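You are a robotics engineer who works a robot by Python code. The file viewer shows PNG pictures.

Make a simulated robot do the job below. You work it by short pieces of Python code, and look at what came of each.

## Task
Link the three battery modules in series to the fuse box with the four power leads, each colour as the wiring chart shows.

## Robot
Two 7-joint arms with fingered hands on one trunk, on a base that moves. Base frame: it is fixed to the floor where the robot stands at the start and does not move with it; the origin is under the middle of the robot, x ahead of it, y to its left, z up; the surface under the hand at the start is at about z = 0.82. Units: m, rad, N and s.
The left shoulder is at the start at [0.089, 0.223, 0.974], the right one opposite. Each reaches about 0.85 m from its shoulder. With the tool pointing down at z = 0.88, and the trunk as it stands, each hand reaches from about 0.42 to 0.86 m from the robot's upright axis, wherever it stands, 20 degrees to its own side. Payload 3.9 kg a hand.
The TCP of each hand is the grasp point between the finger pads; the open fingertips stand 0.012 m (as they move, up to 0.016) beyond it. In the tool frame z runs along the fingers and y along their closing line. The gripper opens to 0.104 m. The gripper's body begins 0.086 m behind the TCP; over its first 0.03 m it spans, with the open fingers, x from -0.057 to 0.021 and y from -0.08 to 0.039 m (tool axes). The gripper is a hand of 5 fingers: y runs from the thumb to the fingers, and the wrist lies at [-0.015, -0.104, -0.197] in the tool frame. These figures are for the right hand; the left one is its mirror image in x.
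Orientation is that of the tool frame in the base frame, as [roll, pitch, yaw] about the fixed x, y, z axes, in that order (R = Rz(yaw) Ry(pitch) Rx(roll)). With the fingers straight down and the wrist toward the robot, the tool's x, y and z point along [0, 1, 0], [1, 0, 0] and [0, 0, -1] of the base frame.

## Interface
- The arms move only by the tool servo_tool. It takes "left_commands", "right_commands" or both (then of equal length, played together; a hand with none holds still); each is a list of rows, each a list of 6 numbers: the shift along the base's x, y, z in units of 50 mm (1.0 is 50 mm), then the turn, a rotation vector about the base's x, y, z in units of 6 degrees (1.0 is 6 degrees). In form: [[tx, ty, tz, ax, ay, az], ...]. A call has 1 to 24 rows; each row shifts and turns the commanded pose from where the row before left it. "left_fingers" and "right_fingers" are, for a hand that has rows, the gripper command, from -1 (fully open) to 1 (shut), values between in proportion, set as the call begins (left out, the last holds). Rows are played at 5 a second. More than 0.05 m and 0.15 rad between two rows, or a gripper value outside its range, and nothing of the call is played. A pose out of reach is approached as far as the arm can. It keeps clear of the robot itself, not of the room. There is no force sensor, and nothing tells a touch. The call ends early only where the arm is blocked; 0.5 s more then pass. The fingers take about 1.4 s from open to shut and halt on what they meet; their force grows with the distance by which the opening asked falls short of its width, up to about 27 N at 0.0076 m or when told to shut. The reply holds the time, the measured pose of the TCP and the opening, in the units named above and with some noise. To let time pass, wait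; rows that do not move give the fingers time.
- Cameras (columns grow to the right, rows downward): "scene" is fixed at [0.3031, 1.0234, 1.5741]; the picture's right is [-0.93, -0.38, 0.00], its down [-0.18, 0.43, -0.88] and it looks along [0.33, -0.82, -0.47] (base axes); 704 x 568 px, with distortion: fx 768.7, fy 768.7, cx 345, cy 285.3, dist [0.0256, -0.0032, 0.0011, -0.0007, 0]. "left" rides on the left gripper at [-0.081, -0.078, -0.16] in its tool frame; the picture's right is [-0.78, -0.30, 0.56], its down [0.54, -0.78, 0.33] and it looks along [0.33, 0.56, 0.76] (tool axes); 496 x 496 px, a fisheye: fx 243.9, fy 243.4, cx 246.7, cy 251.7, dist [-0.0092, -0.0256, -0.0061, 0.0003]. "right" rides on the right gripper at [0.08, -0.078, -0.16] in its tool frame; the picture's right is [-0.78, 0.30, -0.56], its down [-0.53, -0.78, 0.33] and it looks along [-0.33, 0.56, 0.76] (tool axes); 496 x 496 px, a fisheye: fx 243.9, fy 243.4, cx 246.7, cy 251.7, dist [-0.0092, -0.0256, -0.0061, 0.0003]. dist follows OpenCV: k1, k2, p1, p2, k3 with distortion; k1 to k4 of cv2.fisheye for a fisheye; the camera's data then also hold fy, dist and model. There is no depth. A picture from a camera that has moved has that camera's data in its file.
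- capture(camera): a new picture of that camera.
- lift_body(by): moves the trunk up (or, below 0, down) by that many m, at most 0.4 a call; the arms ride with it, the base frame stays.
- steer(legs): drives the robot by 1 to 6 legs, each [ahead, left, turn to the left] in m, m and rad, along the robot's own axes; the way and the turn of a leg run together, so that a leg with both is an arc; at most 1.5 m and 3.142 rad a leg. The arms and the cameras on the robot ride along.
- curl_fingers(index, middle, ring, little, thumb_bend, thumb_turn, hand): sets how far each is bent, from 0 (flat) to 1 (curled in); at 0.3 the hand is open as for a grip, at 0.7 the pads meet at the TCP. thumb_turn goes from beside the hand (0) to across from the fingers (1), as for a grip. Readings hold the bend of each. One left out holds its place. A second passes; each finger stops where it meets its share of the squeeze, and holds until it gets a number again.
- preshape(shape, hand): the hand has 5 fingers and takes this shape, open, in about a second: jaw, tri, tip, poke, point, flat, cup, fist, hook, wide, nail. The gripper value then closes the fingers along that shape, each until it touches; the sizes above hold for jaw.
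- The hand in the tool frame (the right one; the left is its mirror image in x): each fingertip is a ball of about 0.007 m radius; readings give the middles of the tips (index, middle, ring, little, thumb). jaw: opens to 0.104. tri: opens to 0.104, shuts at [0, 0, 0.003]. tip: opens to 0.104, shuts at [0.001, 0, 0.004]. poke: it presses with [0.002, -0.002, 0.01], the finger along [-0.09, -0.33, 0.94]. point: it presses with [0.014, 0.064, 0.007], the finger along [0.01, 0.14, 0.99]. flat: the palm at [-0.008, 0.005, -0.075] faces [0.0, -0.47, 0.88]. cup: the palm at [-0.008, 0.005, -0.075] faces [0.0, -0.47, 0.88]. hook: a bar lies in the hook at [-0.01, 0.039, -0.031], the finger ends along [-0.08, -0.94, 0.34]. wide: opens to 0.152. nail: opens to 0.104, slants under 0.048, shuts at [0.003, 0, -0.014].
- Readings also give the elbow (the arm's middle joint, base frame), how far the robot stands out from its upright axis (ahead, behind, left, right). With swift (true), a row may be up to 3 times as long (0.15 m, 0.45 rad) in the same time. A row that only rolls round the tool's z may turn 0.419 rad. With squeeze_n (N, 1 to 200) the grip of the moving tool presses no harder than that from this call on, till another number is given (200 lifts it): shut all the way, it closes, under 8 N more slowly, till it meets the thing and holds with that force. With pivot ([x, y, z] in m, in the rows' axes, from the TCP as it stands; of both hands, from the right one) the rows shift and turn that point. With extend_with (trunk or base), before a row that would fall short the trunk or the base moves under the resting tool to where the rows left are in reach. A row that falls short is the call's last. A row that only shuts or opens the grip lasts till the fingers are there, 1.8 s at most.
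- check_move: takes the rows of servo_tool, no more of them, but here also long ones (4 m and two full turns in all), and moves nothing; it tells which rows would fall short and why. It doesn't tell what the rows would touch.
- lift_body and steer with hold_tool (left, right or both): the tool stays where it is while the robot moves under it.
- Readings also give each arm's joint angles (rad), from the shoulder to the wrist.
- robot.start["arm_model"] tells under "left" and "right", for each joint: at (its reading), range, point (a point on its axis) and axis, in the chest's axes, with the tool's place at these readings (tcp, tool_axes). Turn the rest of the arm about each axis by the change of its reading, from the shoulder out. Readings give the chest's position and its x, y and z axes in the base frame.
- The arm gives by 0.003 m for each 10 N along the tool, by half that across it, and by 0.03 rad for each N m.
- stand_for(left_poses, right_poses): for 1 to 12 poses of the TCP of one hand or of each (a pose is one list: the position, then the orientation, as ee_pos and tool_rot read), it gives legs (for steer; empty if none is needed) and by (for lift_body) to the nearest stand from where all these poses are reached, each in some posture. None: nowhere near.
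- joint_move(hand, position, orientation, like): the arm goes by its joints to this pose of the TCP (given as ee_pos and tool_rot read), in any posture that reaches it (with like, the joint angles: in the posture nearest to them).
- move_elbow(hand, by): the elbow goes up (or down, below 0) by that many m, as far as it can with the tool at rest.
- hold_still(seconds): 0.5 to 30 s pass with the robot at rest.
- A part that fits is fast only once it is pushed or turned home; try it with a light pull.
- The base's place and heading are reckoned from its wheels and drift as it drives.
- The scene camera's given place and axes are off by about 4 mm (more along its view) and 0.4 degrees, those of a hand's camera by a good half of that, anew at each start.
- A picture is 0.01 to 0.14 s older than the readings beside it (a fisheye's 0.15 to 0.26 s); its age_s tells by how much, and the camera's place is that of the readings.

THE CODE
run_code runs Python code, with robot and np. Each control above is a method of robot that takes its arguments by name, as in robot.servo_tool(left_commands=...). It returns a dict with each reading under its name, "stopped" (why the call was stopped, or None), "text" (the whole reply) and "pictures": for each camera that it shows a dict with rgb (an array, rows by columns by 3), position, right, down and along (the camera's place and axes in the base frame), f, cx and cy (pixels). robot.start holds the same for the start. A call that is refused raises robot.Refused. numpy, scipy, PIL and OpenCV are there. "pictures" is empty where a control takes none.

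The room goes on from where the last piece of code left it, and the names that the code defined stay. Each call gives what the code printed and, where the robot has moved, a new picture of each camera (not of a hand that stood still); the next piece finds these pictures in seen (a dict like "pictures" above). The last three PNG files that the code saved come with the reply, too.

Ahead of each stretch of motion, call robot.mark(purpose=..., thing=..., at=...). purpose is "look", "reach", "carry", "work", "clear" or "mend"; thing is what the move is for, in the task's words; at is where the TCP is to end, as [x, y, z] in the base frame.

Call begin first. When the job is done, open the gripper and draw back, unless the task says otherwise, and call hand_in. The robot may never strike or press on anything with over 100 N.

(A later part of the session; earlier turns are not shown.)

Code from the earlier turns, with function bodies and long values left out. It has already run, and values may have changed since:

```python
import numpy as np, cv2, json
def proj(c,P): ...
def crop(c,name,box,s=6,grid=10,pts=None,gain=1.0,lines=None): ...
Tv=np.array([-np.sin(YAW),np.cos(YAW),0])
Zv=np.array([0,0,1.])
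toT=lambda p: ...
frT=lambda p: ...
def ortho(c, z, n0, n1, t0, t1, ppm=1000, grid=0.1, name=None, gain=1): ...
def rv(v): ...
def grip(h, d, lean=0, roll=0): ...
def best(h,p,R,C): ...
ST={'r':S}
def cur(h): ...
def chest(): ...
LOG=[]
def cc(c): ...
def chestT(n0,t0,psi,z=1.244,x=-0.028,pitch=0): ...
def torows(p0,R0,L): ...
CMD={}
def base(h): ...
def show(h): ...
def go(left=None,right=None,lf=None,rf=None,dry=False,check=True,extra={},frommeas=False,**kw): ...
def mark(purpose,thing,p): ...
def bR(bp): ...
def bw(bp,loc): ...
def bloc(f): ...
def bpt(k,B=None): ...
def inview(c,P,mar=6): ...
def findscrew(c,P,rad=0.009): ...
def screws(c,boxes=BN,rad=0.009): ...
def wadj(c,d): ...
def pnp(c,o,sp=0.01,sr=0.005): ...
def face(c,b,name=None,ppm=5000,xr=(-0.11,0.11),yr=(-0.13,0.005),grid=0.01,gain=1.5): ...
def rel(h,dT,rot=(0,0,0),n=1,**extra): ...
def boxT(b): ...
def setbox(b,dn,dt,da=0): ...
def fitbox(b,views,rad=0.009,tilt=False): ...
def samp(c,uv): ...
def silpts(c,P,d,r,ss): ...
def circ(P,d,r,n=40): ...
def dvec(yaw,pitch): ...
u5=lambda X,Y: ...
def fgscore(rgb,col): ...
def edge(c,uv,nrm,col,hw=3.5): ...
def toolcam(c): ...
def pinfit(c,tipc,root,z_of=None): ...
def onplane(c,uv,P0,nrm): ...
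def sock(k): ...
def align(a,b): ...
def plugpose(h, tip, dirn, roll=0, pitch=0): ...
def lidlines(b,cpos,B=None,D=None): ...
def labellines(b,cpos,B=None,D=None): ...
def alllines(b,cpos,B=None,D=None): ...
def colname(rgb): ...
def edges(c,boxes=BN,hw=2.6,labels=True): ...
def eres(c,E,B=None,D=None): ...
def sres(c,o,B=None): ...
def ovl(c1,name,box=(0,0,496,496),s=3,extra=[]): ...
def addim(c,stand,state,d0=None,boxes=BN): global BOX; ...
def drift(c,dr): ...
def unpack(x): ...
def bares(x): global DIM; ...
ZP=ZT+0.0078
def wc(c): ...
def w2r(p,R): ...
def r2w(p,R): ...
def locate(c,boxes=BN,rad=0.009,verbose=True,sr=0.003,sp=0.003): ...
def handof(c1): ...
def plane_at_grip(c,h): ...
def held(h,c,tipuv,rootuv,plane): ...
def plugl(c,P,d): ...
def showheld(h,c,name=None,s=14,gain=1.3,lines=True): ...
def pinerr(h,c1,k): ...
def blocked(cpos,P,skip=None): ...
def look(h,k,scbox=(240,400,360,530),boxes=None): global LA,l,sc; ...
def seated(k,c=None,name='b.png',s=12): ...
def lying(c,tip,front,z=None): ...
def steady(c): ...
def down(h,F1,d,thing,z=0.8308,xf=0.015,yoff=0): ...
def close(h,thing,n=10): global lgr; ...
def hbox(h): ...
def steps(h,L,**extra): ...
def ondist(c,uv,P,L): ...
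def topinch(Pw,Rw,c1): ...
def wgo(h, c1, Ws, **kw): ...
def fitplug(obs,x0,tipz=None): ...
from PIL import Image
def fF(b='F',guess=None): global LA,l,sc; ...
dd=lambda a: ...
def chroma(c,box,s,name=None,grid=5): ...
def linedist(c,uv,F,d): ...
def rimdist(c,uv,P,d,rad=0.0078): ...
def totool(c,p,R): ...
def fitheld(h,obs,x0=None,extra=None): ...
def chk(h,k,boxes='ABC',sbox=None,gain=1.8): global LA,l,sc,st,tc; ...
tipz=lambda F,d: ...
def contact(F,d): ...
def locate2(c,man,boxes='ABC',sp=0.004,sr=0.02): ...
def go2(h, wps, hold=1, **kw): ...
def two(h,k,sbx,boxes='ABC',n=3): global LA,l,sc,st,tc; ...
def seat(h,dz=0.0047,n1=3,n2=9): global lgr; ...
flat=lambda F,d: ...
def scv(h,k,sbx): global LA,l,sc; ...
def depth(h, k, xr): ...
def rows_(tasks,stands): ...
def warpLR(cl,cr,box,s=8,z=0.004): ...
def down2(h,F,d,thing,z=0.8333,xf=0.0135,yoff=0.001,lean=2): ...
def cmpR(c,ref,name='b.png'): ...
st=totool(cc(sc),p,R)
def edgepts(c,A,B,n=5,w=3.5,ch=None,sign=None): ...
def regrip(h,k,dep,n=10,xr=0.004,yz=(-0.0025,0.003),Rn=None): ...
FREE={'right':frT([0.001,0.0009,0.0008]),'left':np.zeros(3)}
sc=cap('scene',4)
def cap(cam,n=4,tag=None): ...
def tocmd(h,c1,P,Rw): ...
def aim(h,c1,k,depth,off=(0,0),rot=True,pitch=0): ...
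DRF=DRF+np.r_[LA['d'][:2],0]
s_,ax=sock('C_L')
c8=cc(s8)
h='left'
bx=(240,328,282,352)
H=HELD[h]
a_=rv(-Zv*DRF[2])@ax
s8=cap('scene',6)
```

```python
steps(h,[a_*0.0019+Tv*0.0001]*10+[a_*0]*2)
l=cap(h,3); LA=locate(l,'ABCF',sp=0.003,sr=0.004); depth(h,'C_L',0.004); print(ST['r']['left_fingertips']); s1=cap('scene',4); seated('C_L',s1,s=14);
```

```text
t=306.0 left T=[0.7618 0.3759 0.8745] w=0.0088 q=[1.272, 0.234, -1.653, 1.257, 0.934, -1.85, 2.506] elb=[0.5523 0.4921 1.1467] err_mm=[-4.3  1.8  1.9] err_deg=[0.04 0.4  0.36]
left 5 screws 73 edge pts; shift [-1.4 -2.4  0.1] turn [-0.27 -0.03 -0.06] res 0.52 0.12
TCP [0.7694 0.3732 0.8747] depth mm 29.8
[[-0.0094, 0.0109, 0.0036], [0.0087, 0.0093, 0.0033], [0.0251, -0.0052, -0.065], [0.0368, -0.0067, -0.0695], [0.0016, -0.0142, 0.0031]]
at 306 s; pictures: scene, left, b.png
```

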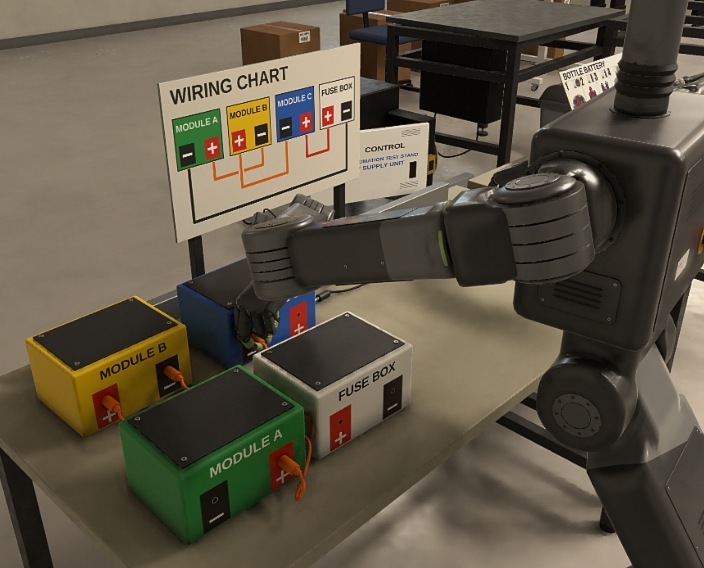

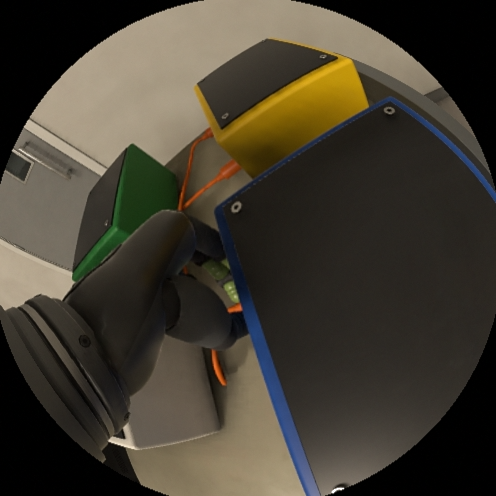

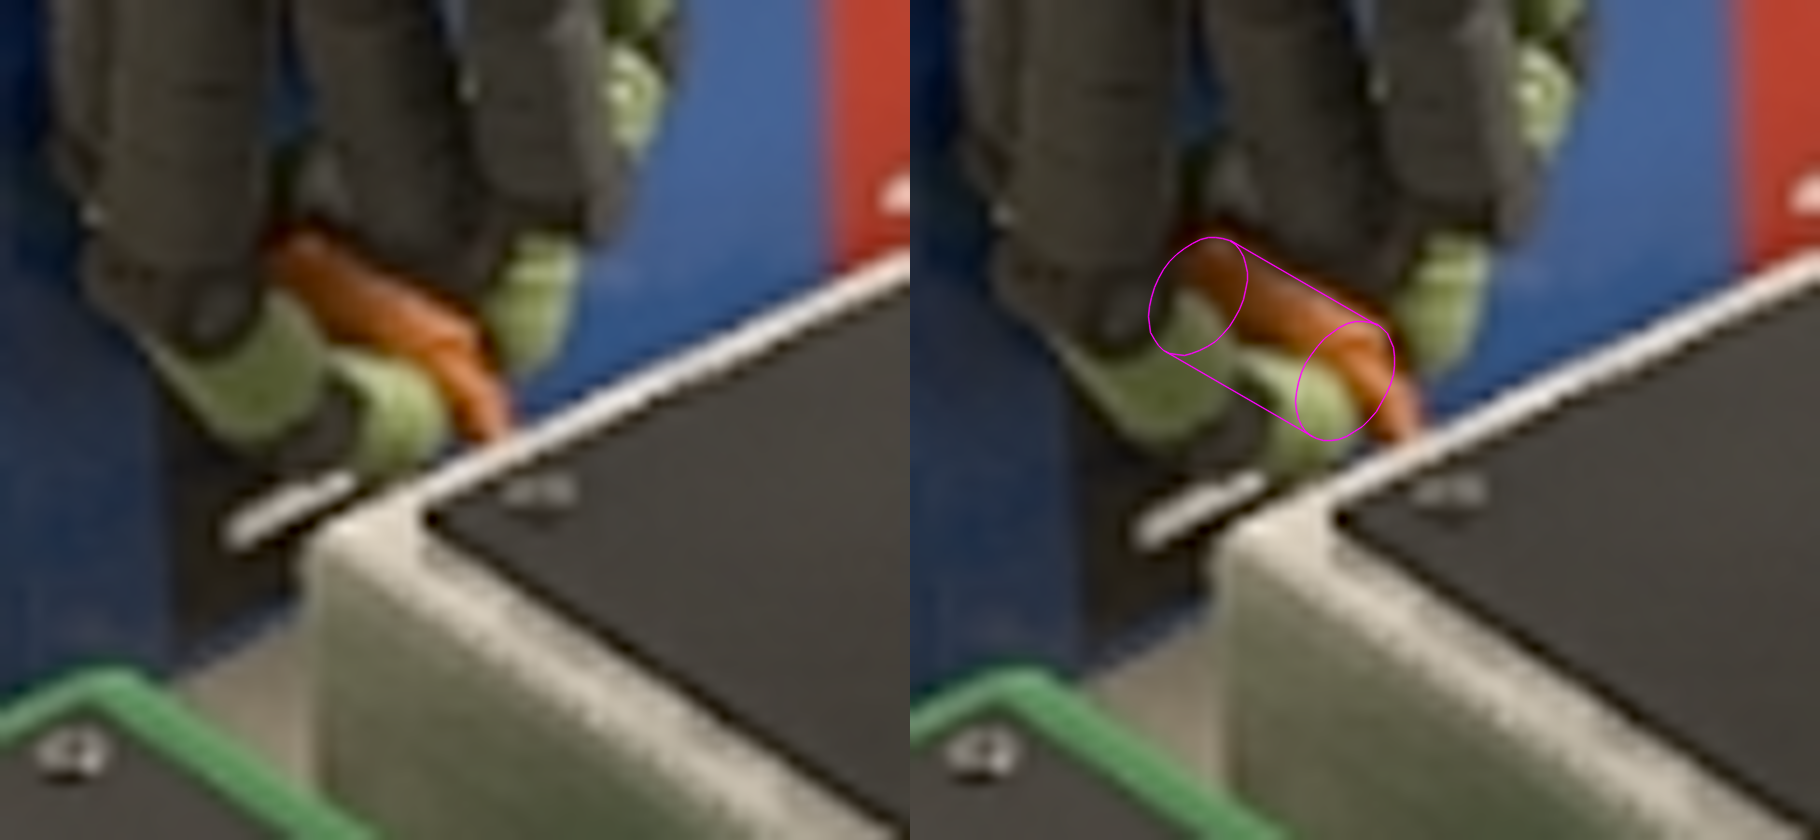

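```python
steps(h,[a_*0.00125]*2+[a_*0]*2)
l=cap(h,3); LA=locate(l,'ABCF',sp=0.003,sr=0.004); depth(h,'C_L',0.004); s1=cap('scene',4)
lag=(CMD[h][0]-FREE[h]-cur(h)[0])@a_; print(lag)
steps(h,[-a_*(lag+0.0045)/3]*3+[a_*0]*2)
l=cap(h,3); LA=locate(l,'ABCF',sp=0.003,sr=0.004); depth(h,'C_L',0.004); s2=cap('scene',4)
Image.fromarray(np.vstack([seated('C_L',s1,None,s=12),seated('C_L',s2,None,s=12)])).save('b.png')
```

```text
t=306.9 left T=[0.7624 0.3761 0.8732] w=0.0088 q=[1.272, 0.227, -1.653, 1.243, 0.934, -1.848, 2.499] elb=[0.5502 0.4903 1.1457] err_mm=[-6.2  1.9  0.6] err_deg=[0.1  0.4  0.36]
left 5 screws 72 edge pts; shift [-0.3 -2.5  0.2] turn [-0.25  0.01 -0.07] res 0.49 0.1
TCP [0.7711 0.3731 0.8745] depth mm 31.5
0.0066723264289654605
t=308.0 left T=[0.7605 0.3754 0.8734] w=0.0088 q=[1.269, 0.248, -1.649, 1.293, 0.925, -1.857, 2.525] elb=[0.5481 0.4988 1.1475] err_mm=[3.1 1.3 0.8] err_deg=[-0.18 -0.29  0.12]
left 5 screws 74 edge pts; shift [-0.3 -3.6  0.4] turn [-0.21 -0.05 -0.04] res 0.51 0.1
TCP [0.7689 0.3729 0.8747] depth mm 29.3
at 308 s; pictures: scene, b.png
```

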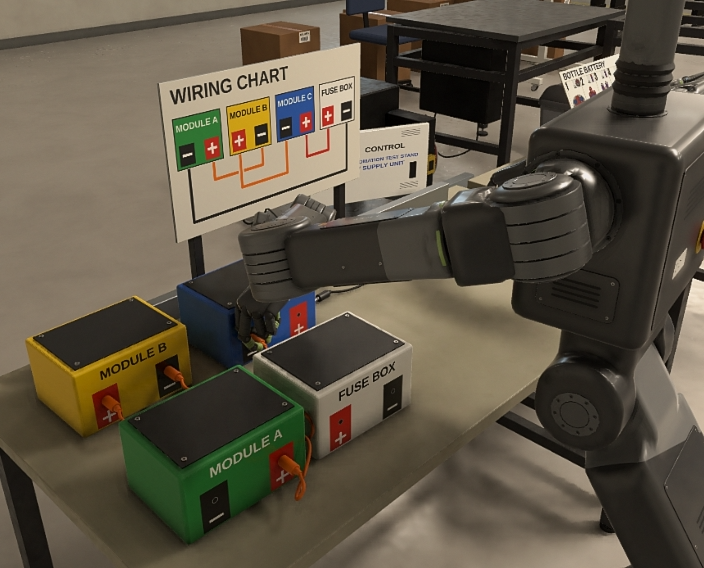

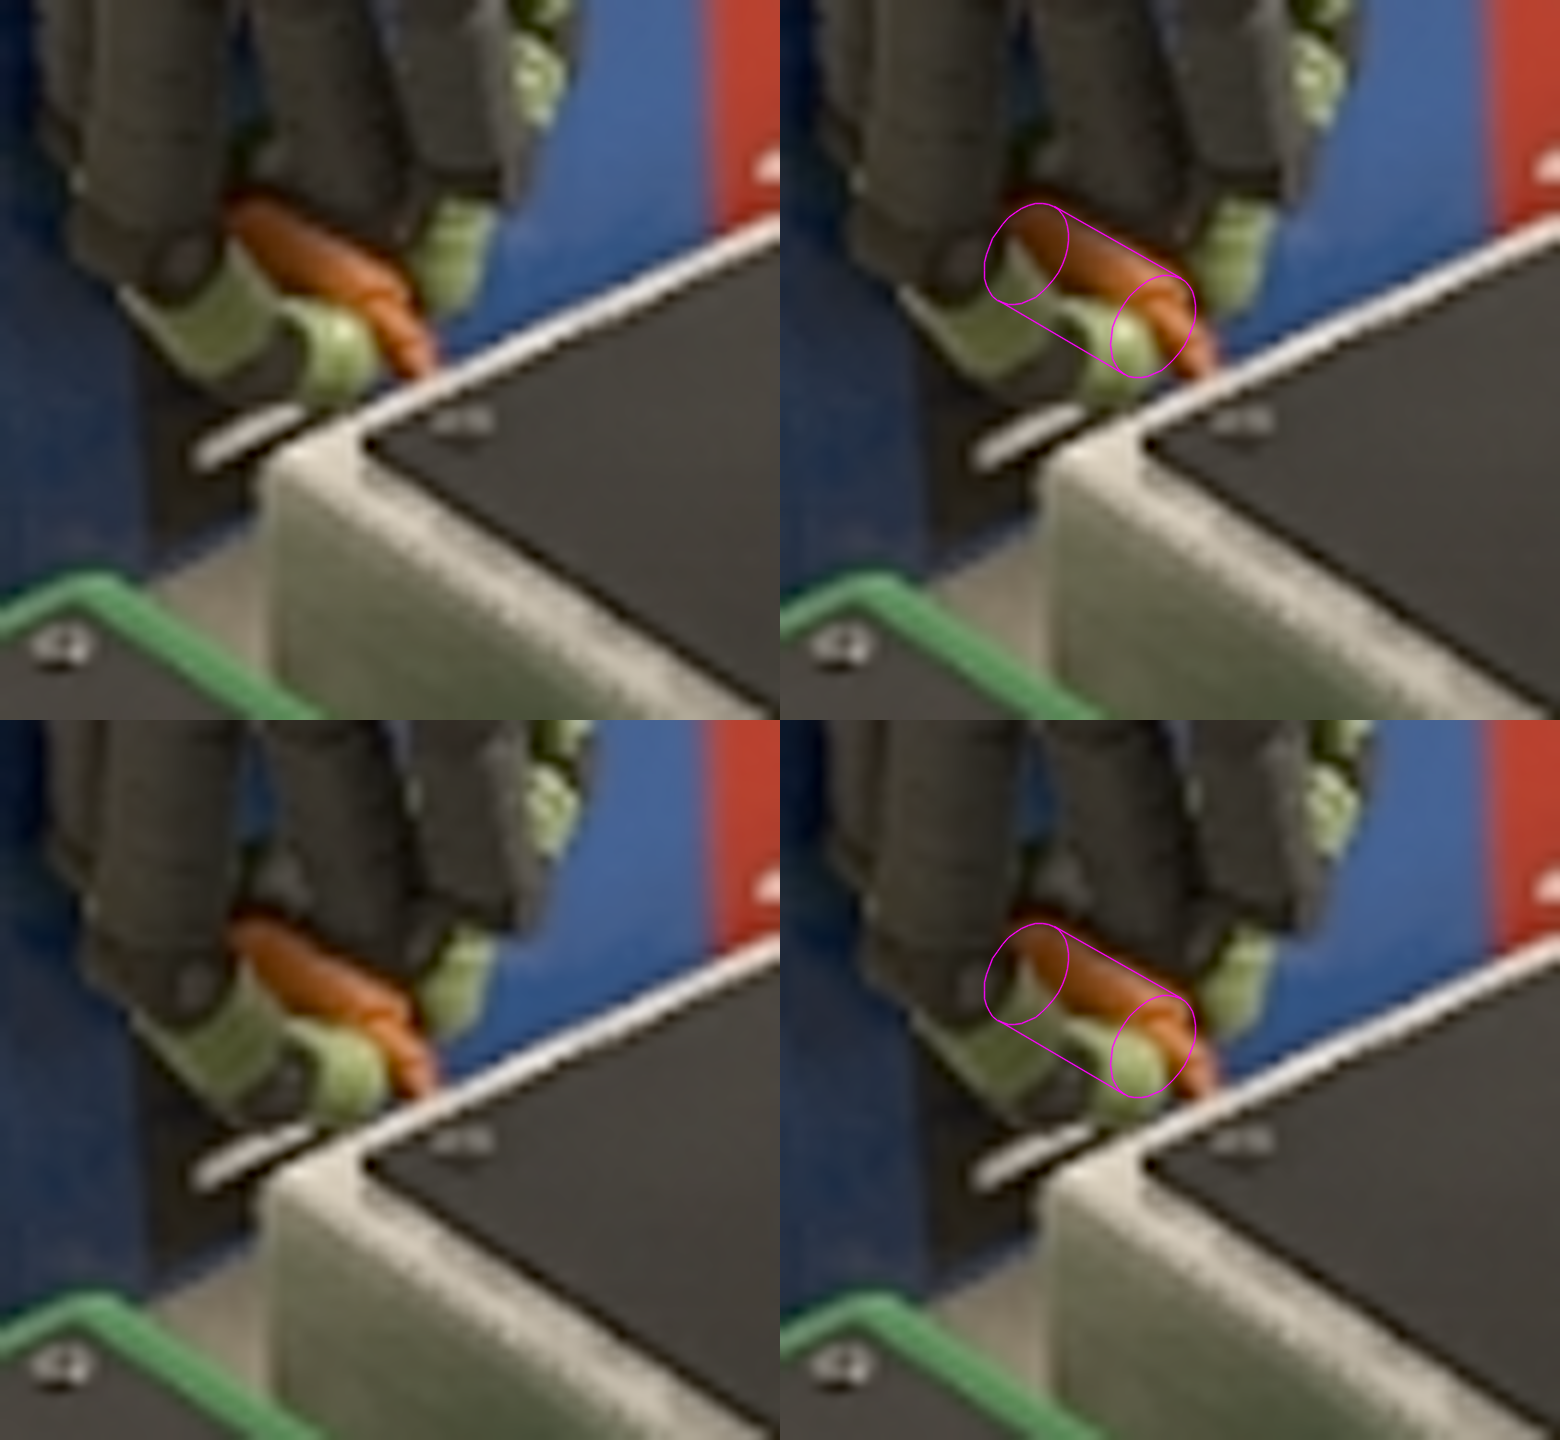

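```python
S=[c for c in LOG if c['cam']=='scene']
rr=cap('right',4)
a=ortho(cc(S[73]),0.825,0.78,1.03,-0.56,0.22,ppm=2000,grid=0.05,gain=1.3); b=ortho(wc(rr),0.825,0.78,1.03,-0.56,0.22,ppm=2000,grid=0.05,gain=1.3)
Image.fromarray(np.vstack([a,b])).save('a.png')
```

```text
at 308 s; pictures: a.png
```

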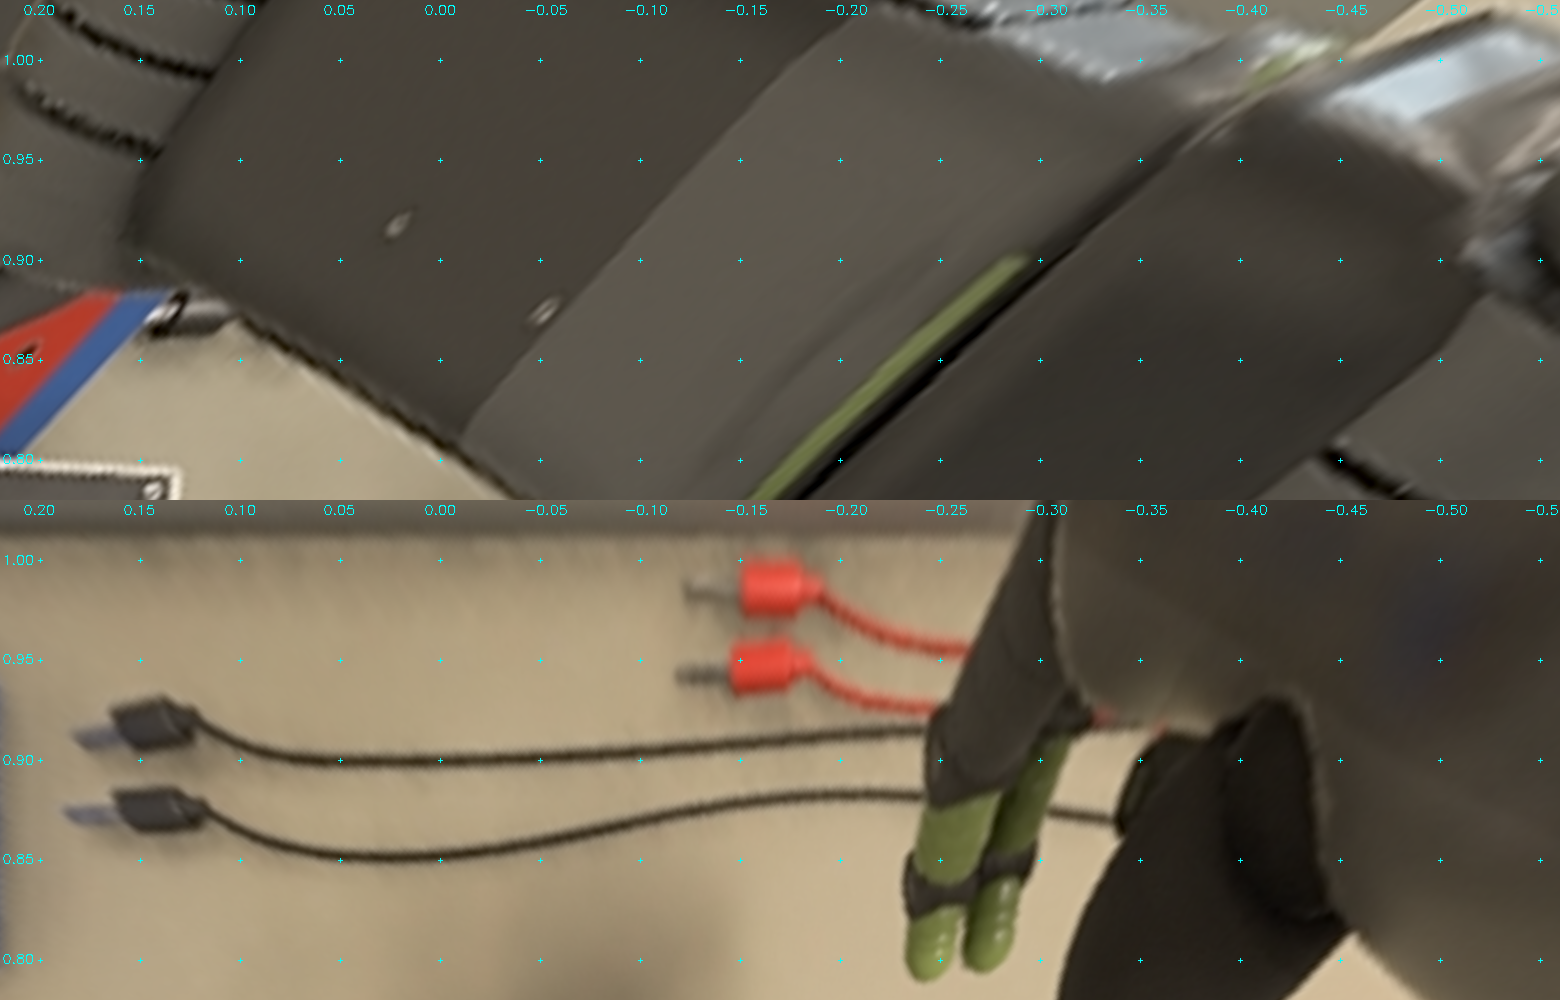

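```python
print('scene cam',toT(cc(sc)['position']))
def T_(nm,k,dn,roll,h='right'):
    s,a=sock(k); return (nm,h,toT(s+a*dn+Zv*0.003),grip(h,a,2,roll))
tasks=[T_('A-o30','A_L',-0.055,30),T_('A-i30','A_L',-0.022,30),T_('A-o40','A_L',-0.055,40),T_('A-i40','A_L',-0.022,40),T_('A+30','A_R',-0.03,30),T_('F-o30','F_R',-0.055,30),T_('F-o40','F_R',-0.055,40),('blk','right',[0.905,0.13,0.834],grip('right',dd(100),2,-2))]
rows_(tasks,[(n,t,p) for n in (0.0,0.06) for t in (0.35,0.45,0.55,0.65) for p in (-10,10,25)]+[(0.12,0.25,20),(0.12,0.15,30),(0.15,0.1,35),(0.18,0.05,40),(0.275,0.16,8)])
```

```text
scene cam [-0.1141  1.0612  1.5746]
['A-o30', 'A-i30', 'A-o40', 'A-i40', 'A+30', 'F-o30', 'F-o40', 'blk']
(0.0, 0.35, -10) [-1.   -1.   -1.   -1.   -1.    0.36  0.42 -1.  ]
(0.0, 0.35, 10) [-1.   -1.   -1.   -1.    0.19  0.18  0.29 -1.  ]
(0.0, 0.35, 25) [ 0.14 -1.    0.2   0.23  0.16  0.1   0.2  -1.  ]
(0.0, 0.45, -10) [-1.   -1.   -0.23 -1.    0.05  0.43  0.53 -1.  ]
(0.0, 0.45, 10) [ 0.18  0.11  0.25  0.27  0.23  0.29  0.38 -1.  ]
(0.0, 0.45, 25) [ 0.12  0.2   0.18  0.25  0.1   0.23  0.36 -1.  ]
(0.0, 0.55, -10) [ 0.08 -0.04  0.21  0.13  0.38  0.58  0.69 -1.  ]
(0.0, 0.55, 10) [ 0.18  0.25  0.26  0.31  0.24  0.44  0.57 -1.  ]
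(0.0, 0.55, 25) [ 0.07  0.13  0.15  0.22  0.15  0.41  0.51 -1.  ]
(0.0, 0.65, -10) [ 0.37  0.33  0.43  0.44  0.48  0.72  0.81 -1.  ]
(0.0, 0.65, 10) [ 0.2   0.27  0.28  0.33  0.31  0.65  0.81 -1.  ]
(0.0, 0.65, 25) [ 0.09  0.17  0.2   0.25  0.25  0.51  0.49 -1.  ]
(0.06, 0.35, -10) [-1.   -1.   -1.   -1.   -0.2   0.22  0.3  -1.  ]
(0.06, 0.35, 10) [-1.   -1.    0.01 -0.07  0.16  0.08  0.19 -1.  ]
(0.06, 0.35, 25) [ 0.1   0.13  0.16  0.19  0.04  0.17  0.16 -1.  ]
(0.06, 0.45, -10) [-0.19 -0.36 -0.03 -0.1   0.19  0.31  0.41 -1.  ]
(0.06, 0.45, 10) [ 0.14  0.17  0.2   0.24  0.11  0.19  0.3  -1.  ]
(0.06, 0.45, 25) [ 0.06  0.07  0.14  0.14  0.08  0.15  0.27 -1.  ]
(0.06, 0.55, -10) [ 0.18  0.14  0.27  0.26  0.28  0.47  0.58 -1.  ]
(0.06, 0.55, 10) [ 0.06  0.13  0.15  0.19  0.11  0.37  0.48 -1.  ]
(0.06, 0.55, 25) [ 0.15  0.03  0.22  0.12  0.08  0.29  0.31 -1.  ]
(0.06, 0.65, -10) [ 0.22  0.3   0.32  0.37  0.35  0.67  0.81 -1.  ]
(0.06, 0.65, 10) [ 0.09  0.13  0.17  0.23  0.21  0.54  0.59 -1.  ]
(0.06, 0.65, 25) [ 0.16  0.05  0.17  0.16  0.16  0.39  0.46 -1.  ]
(0.12, 0.25, 20) [-1.   -1.   -1.   -1.    0.05  0.36  0.4  -1.  ]
(0.12, 0.15, 30) [-1.   -1.   -1.   -1.   -1.    0.41  0.49  0.57]
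(0.15, 0.1, 35) [-1.   -1.   -1.   -1.   -1.    0.5   0.59  0.89]
(0.18, 0.05, 40) [-1.   -1.   -1.   -1.   -1.    0.55  0.65  1.09]
(0.275, 0.16, 8) [-1.   -1.   -1.   -1.   -1.    0.25  0.36  0.81]
at 308 s; pictures: none, as the robot has not moved
```

```python
print({k:v for k,v in robot.start['arm_model']['right'].items()} if not isinstance(robot.start['arm_model']['right'],list) else robot.start['arm_model']['right'])
for stand in [(0.15,0.1,35),(0.18,0.05,40),(0.275,0.16,8),(0.03,0.58,5),(0.03,0.45,-5)]:
    C=chestT(*stand)
    for t in (tasks[0],tasks[5],tasks[7]):
        m,q,e=best('right',frT(t[2]),t[3],C); print(stand,t[0],round(m,2),None if q is None else np.round(q,2),None if e is None else np.round(toT(e),2))
```

```text
{'at': [2.95781, 1.24843, -1.53519, 1.7202, 1.80031, -2.01202, 0.52482], 'range': [[-1.15192, 2.96706], [-0.40143, 2.56563], [-2.56563, 2.56563], [0.03491, 2.51327], [-2.86234, 2.86234], [-2.00713, 2.00713], [-3.00197, 3.00197]], 'point': [[0.0379, -0.1515, 0.0005], [0.0379, -0.221, 0.0007], [0.0434, -0.3142, 0.0315], [0.0592, -0.5252, 0.1221], [0.073, -0.4989, 0.2164], [0.099, -0.4051, 0.3975], [0.1431, -0.4053, 0.3646]], 'axis': [[-0.0006, -1.0, 0.002], [0.9835, -0.0009, -0.1809], [0.0567, -0.9479, 0.3134], [-0.989, -0.0104, 0.1476], [0.1267, 0.456, 0.8809], [0.2994, -0.8643, 0.4043], [0.801, -0.0026, -0.5987]], 'slides': [False, False, False, False, False, False, False], 'tcp': [0.2544, -0.3908, 0.2372], 'tool_axes': [[0.0007, 1.0, -0.0034], [0.9602, 0.0003, 0.2794], [0.2794, -0.0034, -0.9602]]}
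(0.15, 0.1, 35) A-o30 -1 None None
(0.15, 0.1, 35) F-o30 0.5 [ 1.58  0.17 -2.05  1.71  1.56 -1.21 -2.5 ] [0.57 0.08 1.24]
(0.15, 0.1, 35) blk 0.89 [ 0.75  0.49 -0.42  0.92  0.34 -0.95  0.55] [ 0.55 -0.08  1.04]
(0.18, 0.05, 40) A-o30 -1 None None
(0.18, 0.05, 40) F-o30 0.55 [ 1.4   0.15 -1.83  1.62  1.44 -1.41 -2.45] [0.6  0.07 1.18]
(0.18, 0.05, 40) blk 1.09 [ 0.95  0.77 -1.17  1.12  0.6  -0.9   1.11] [ 0.63 -0.15  1.11]
(0.275, 0.16, 8) A-o30 -1 None None
(0.275, 0.16, 8) F-o30 0.25 [ 1.07 -0.15 -1.72  1.82  1.12 -1.74 -2.51] [0.58 0.05 1.09]
(0.275, 0.16, 8) blk 0.81 [ 1.15  0.41 -1.54  1.15  0.68 -0.83  1.06] [ 0.61 -0.13  1.12]
(0.03, 0.58, 5) A-o30 0.16 [ 0.96  0.1  -1.2   1.42  0.85 -1.83  2.84] [0.33 0.37 1.06]
(0.03, 0.58, 5) F-o30 0.49 [ 0.94  1.05 -1.24  1.86  1.12 -1.51  2.51] [0.23 0.1  1.14]
(0.03, 0.58, 5) blk -1 None None
(0.03, 0.45, -5) A-o30 -0.15 [ 1.21 -0.56 -1.58  0.57  1.17 -1.51  2.7 ] [0.29 0.39 1.15]
(0.03, 0.45, -5) F-o30 0.33 [ 1.09  0.51 -1.39  1.68  1.07 -1.64  2.67] [0.27 0.06 1.11]
(0.03, 0.45, -5) blk -1 None None
at 308 s; pictures: none, as the robot has not moved
```

```python
def brel(a,l_,z):
    x,y,hd=ST['r']['robot x, y, heading']; return np.array([x,y,0])+rv(Zv*hd)@np.array([a,l_,z])
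def bdd(deg):
    hd=ST['r']['robot x, y, heading'][2]+np.radians(deg); return np.array([np.cos(hd),np.sin(hd),0])
mark('clear','orange lead plug in C-',brel(0.34,0.38,1.04))
steps('left',[a_*0.002,a_*0],left_fingers=0.35)
p0,R0=CMD['left']
wl=[(p0-a_*0.012+Zv*0.02,R0),(p0-a_*0.018+Zv*0.11,R0),(brel(0.42,0.27,1.03),grip('left',bdd(-45),2,0)),(brel(0.34,0.38,1.04),grip('left',bdd(-95),2,0))]
Rb1=grip('right',dd(96),2,-2)
wr=[w2r(frT([0.80,-0.05,0.95]),Rb1),w2r(frT([0.862,0.12,0.90]),Rb1),w2r(frT([0.862,0.126,0.875]),Rb1)]
c=go(left=wl,right=wr,dry=True)
```

```text
t=308.9 left T=[0.7609 0.3766 0.8734] w=0.0175 q=[1.267, 0.246, -1.649, 1.286, 0.925, -1.855, 2.522] elb=[0.548  0.4986 1.1456] err_mm=[1.5 2.5 0.8] err_deg=[-0.08  0.05  0.07]
20 rows; every row is in reach
left fingertips at the last pose, as now bent (base frame): [[0.759, 0.324, 1.037], [0.764, 0.342, 1.037], [0.743, 0.368, 1.101], [0.746, 0.38, 1.106], [0.717, 0.348, 1.038]]
right fingertips at the last pose, as now bent (base frame): [[0.862, -0.21, 0.872], [0.858, -0.226, 0.872], [0.822, -0.235, 0.93], [0.817, -0.246, 0.935], [0.815, -0.205, 0.871]]
at 309 s; pictures: scene, left
```

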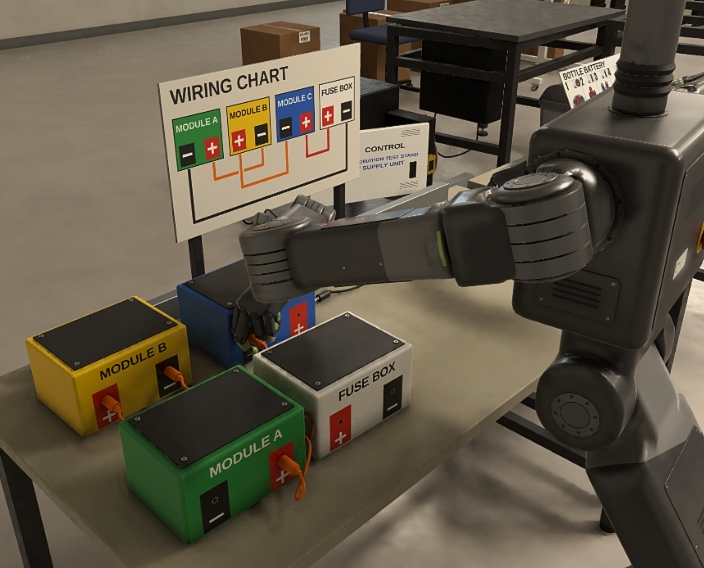

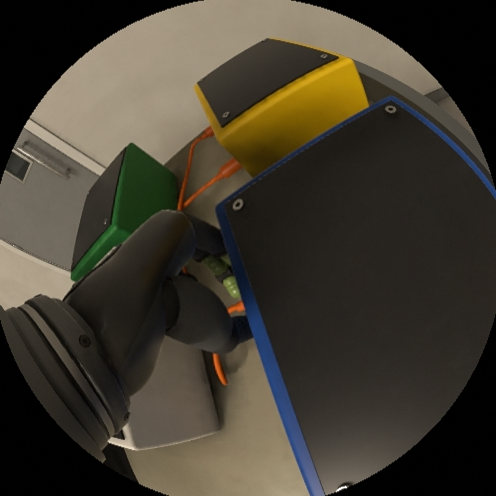

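```python
mark('reach','black lead plug',wr[-1][0])
go(left=wl,right=wr,rf=0.47); steps('right',[Zv*0]*2)
rr=cap('right',4); LA=locate(rr,'ABCF',rad=0.014,sp=0.005,sr=0.005); print(toT(handof(LA)[0])); crop(rr,'a.png',(150,230,280,330),9,5,gain=1.5); sc=cap('scene',4); seated('C_L',sc,s=14);
```

```text
t=314.3 left T=[0.5538 0.5993 1.0403] w=0.0333 q=[1.943, 1.792, -1.899, 2.299, 1.267, -1.051, 0.513] elb=[0.1581 0.7001 1.2158] err_mm=[1.9 2.  0.3] err_deg=[-0.23 -0.05  0.09]
t=314.3 right T=[0.8562 0.127  0.8753] w=0.0263 q=[1.204, 0.574, -1.574, 1.546, 0.6, -1.059, 1.312] elb=[ 0.6142 -0.1728  1.1377] err_mm=[1.7 1.  0.3] err_deg=[ 0.18 -0.02 -0.28]
t=314.7 right T=[0.8561 0.1269 0.8751] w=0.0263 q=[1.204, 0.574, -1.574, 1.546, 0.6, -1.059, 1.312] elb=[ 0.6135 -0.1739  1.1382] err_mm=[1.6 1.  0.1] err_deg=[-0.05  0.01 -0.28]
right 2 screws 14 edge pts; shift [-0.3 -5.4 -1. ] turn [-0.04  0.08 -0.04] res 0.06 0.08
[0.8626 0.1229 0.8738]
at 315 s; pictures: scene, right, left, a.png, b.png
```

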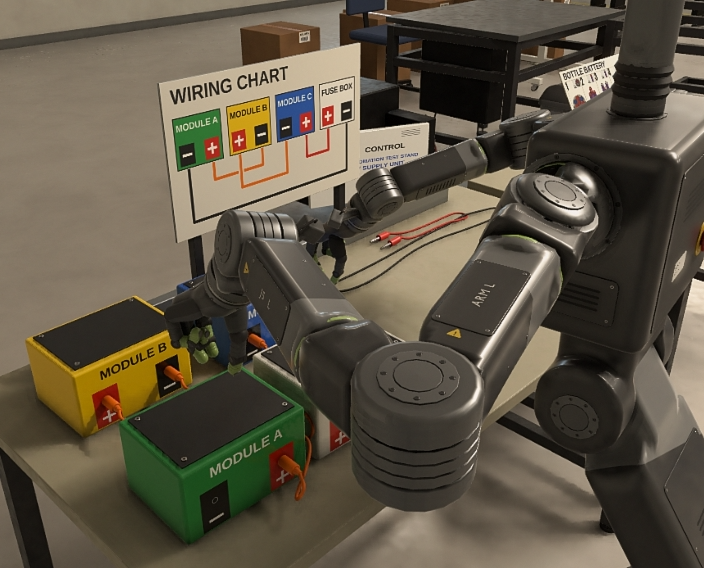

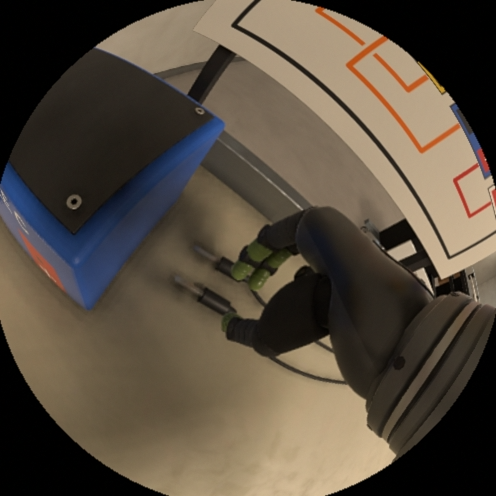

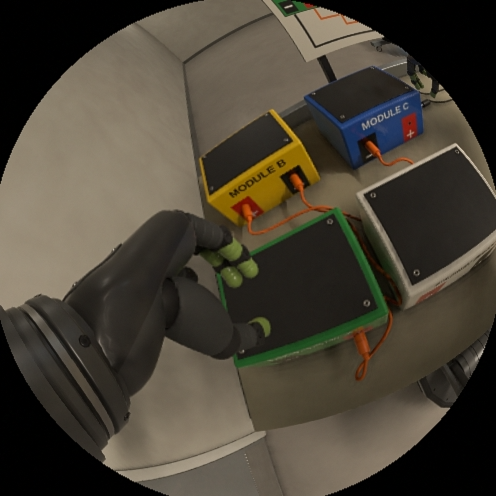

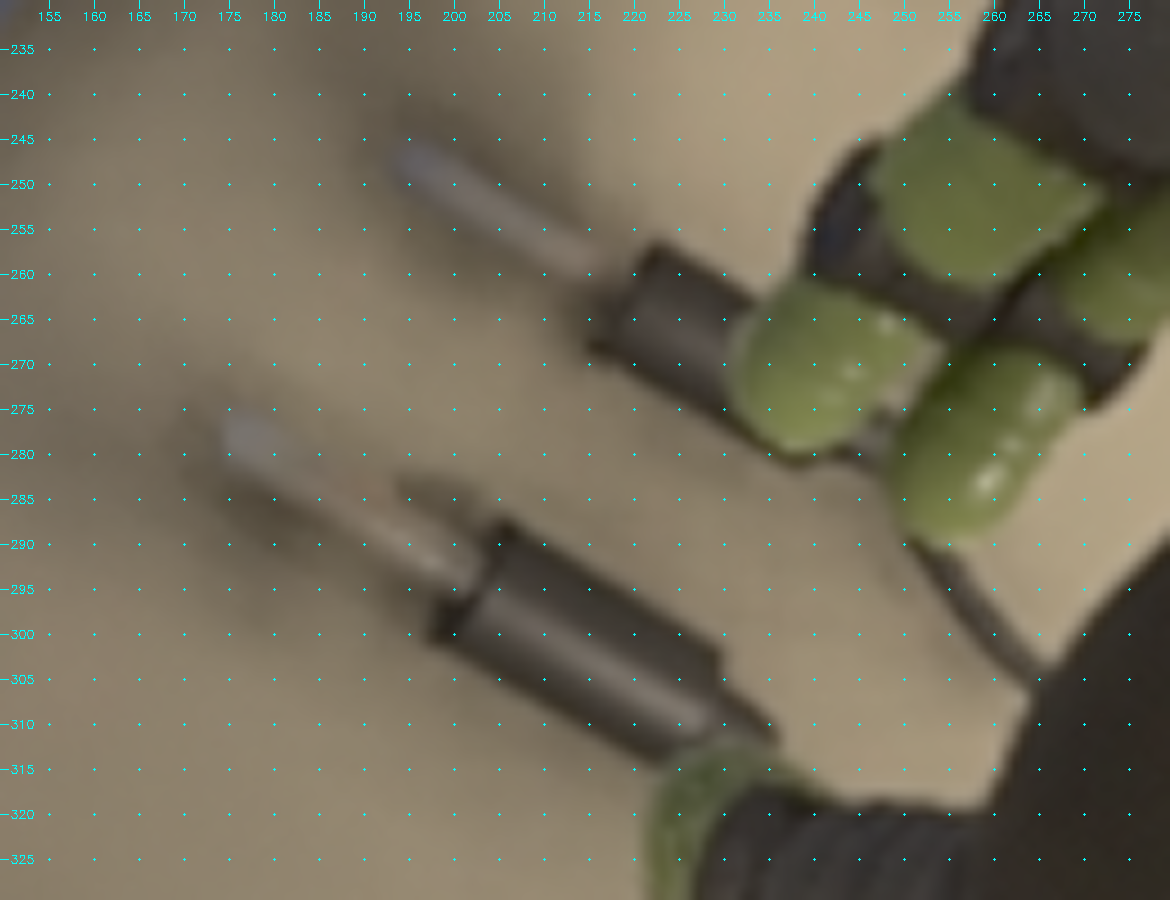

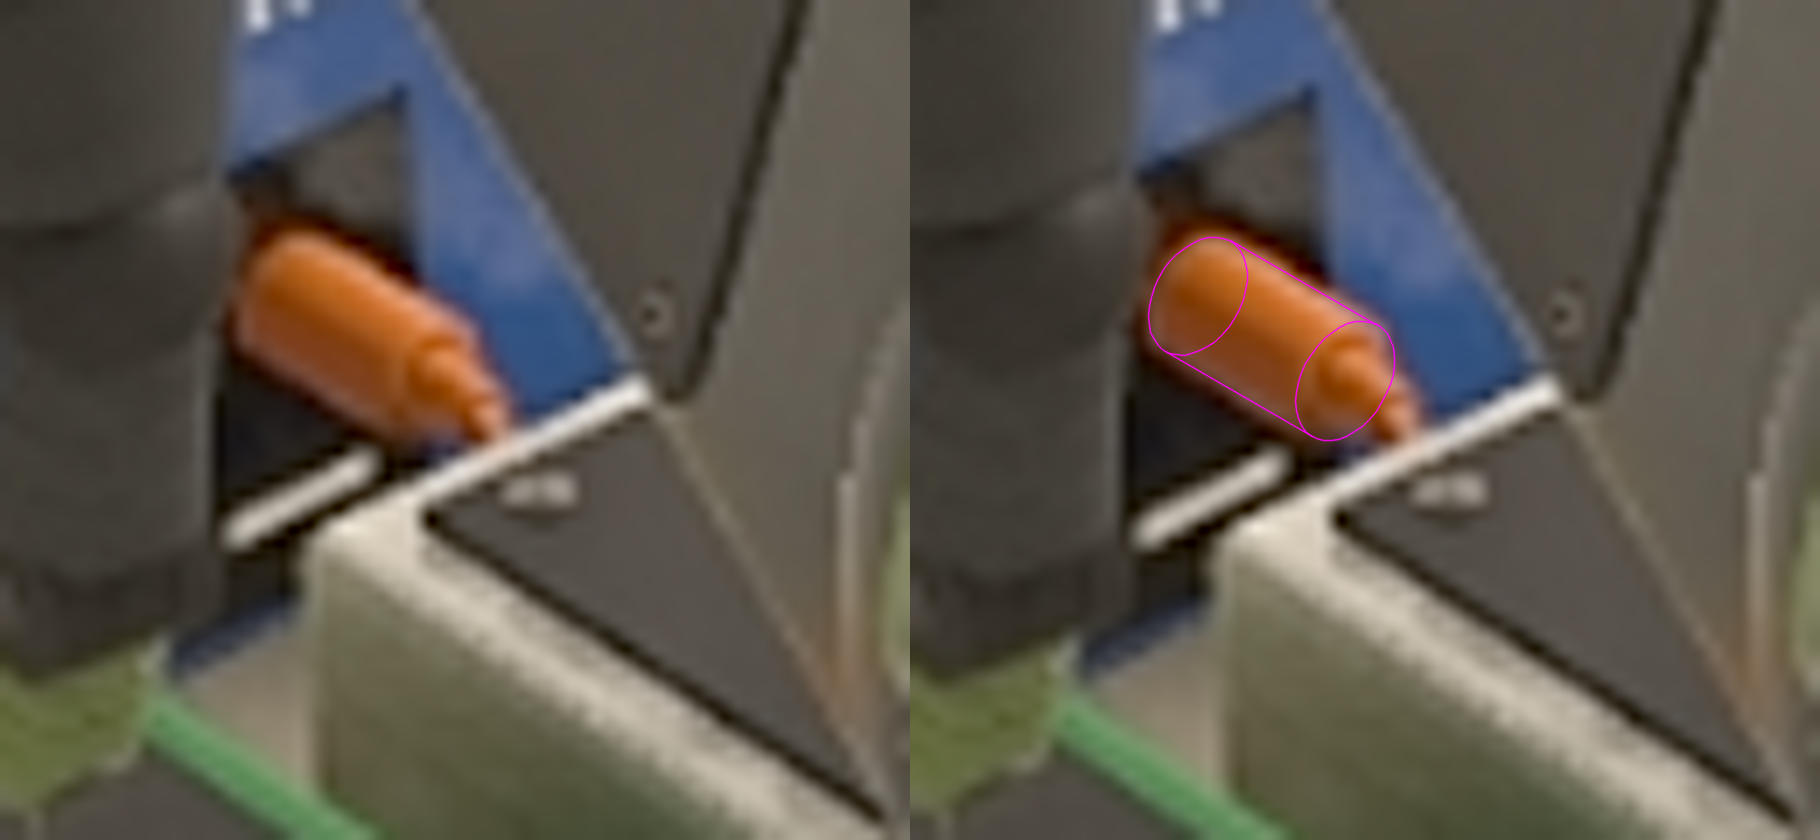

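```python
cs=steady(rr)
F_,d_=lying(cs,(174.3,276.7),(202,294),z=ZP+0.0012); print(np.degrees(np.arctan2(toT(d_)[1],toT(d_)[0])))
F2,d2=lying(cs,(194,246.3),(219,262.3),z=ZP+0.0012); print(np.degrees(np.arctan2(toT(d2)[1],toT(d2)[0])))
crop(rr,'a.png',(165,235,255,320),13,5,gain=1.7,lines=plugl(cs,F_,d_)+plugl(cs,F2,d2));
l=cap('left',4); crop(l,'b.png',(400,60,470,130),14,5,gain=1.5);
```

```text
lying: front [0.8594 0.1464 0.8306] dir [-0.0687  0.9976  0.    ] len 0.0304
93.93885042404158
lying: front [0.8991 0.1474 0.8306] dir [-0.0917  0.9958  0.    ] len 0.0302
95.26059343439705
at 315 s; pictures: a.png, b.png
```

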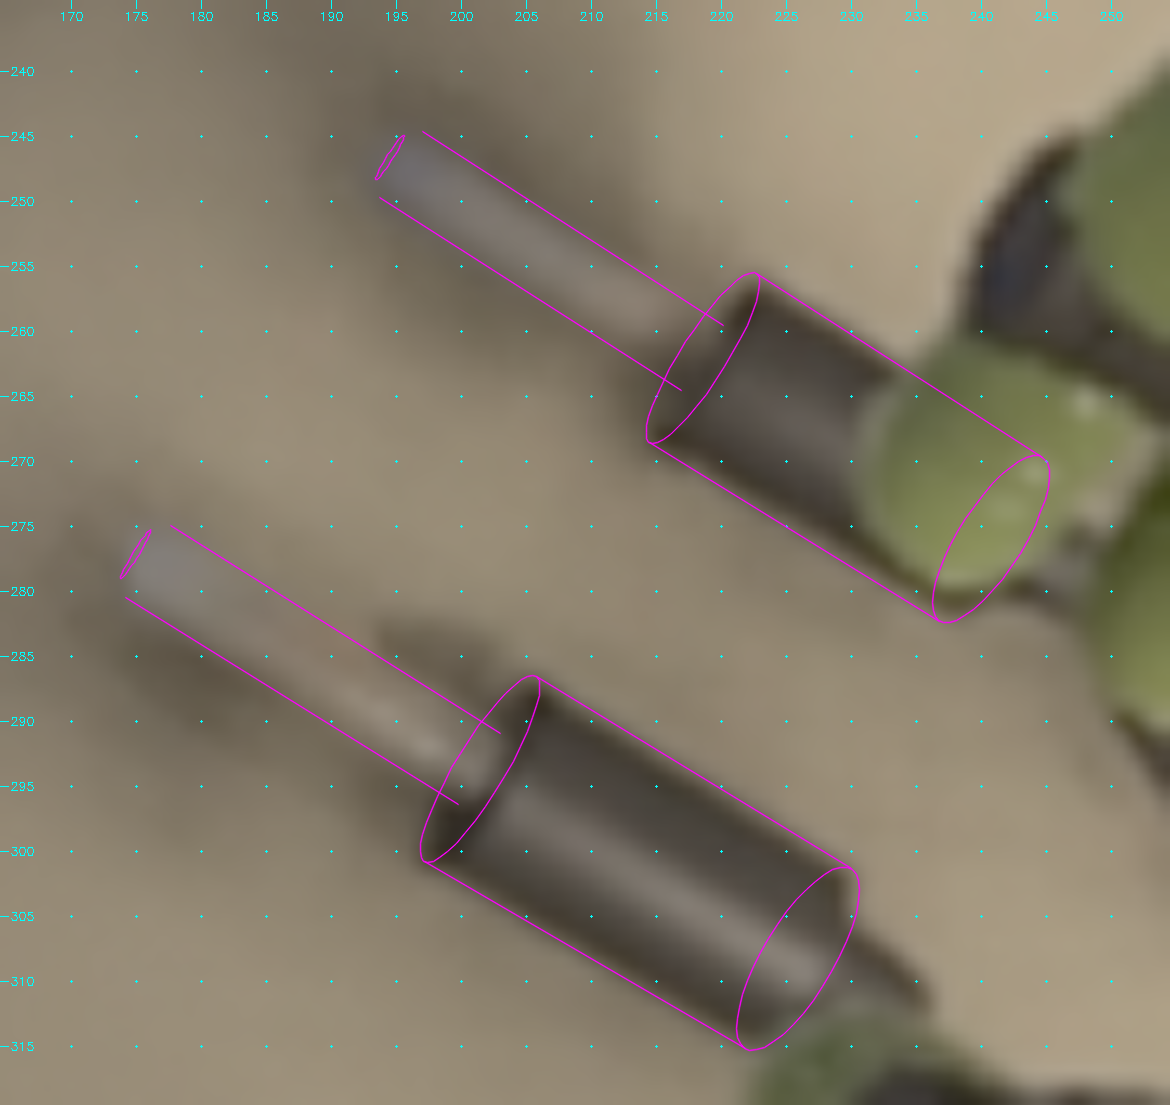

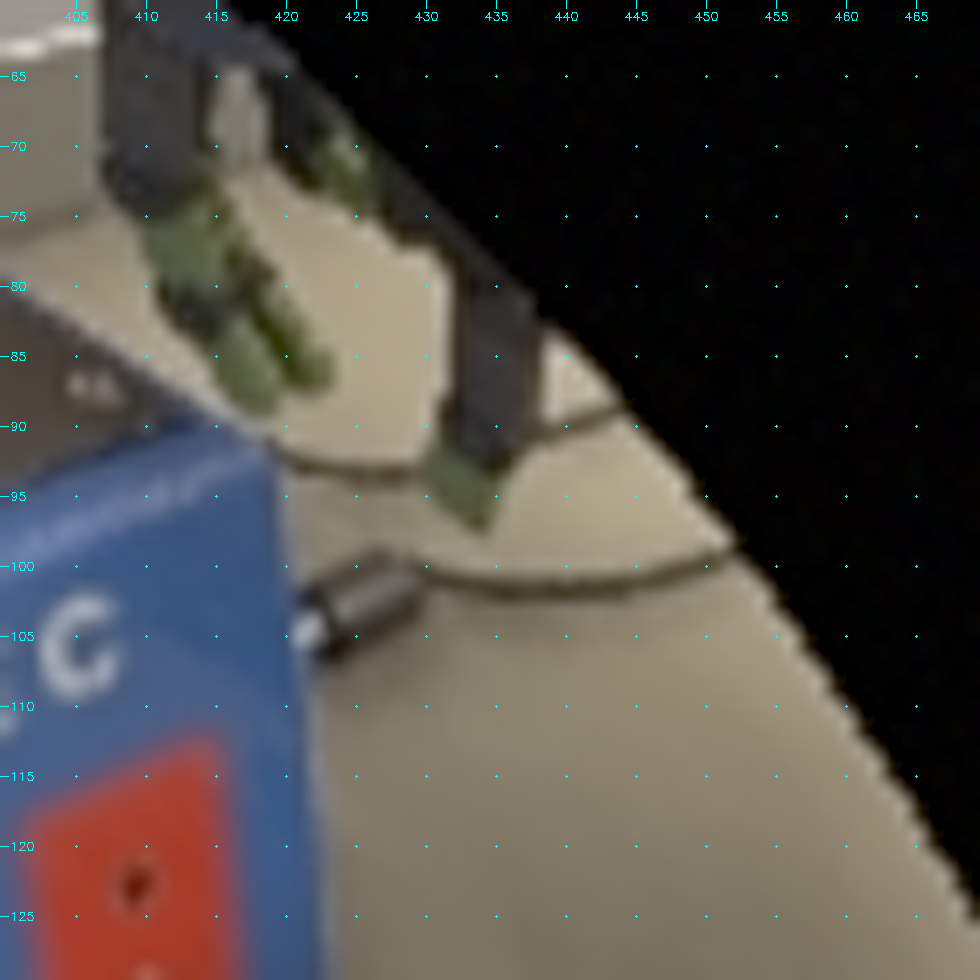

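```python
h='right'; off=CMD[h][0]-handof(cs)[0]; off[2]=0; print(toT(off))
rr=down2('right',F_+off,d_,'black lead plug',z=0.8345,yoff=0.0008)
crop(rr,'a.png',(180,262,275,330),12,5,gain=1.6,lines=plugl(steady(rr),F_,d_));
```

```text
[-0.0013 -0.0017  0.    ]
t=316.4 right T=[0.859  0.1308 0.8346] w=0.0263 q=[1.138, 0.513, -1.595, 1.438, 0.529, -1.012, 1.368] elb=[ 0.6115 -0.1526  1.1186] err_mm=[-0.7 -1.3  0.1] err_deg=[-0.11  0.07  0.04]
z [0.859  0.1314 0.8345]
at 316 s; pictures: scene, right, a.png
```

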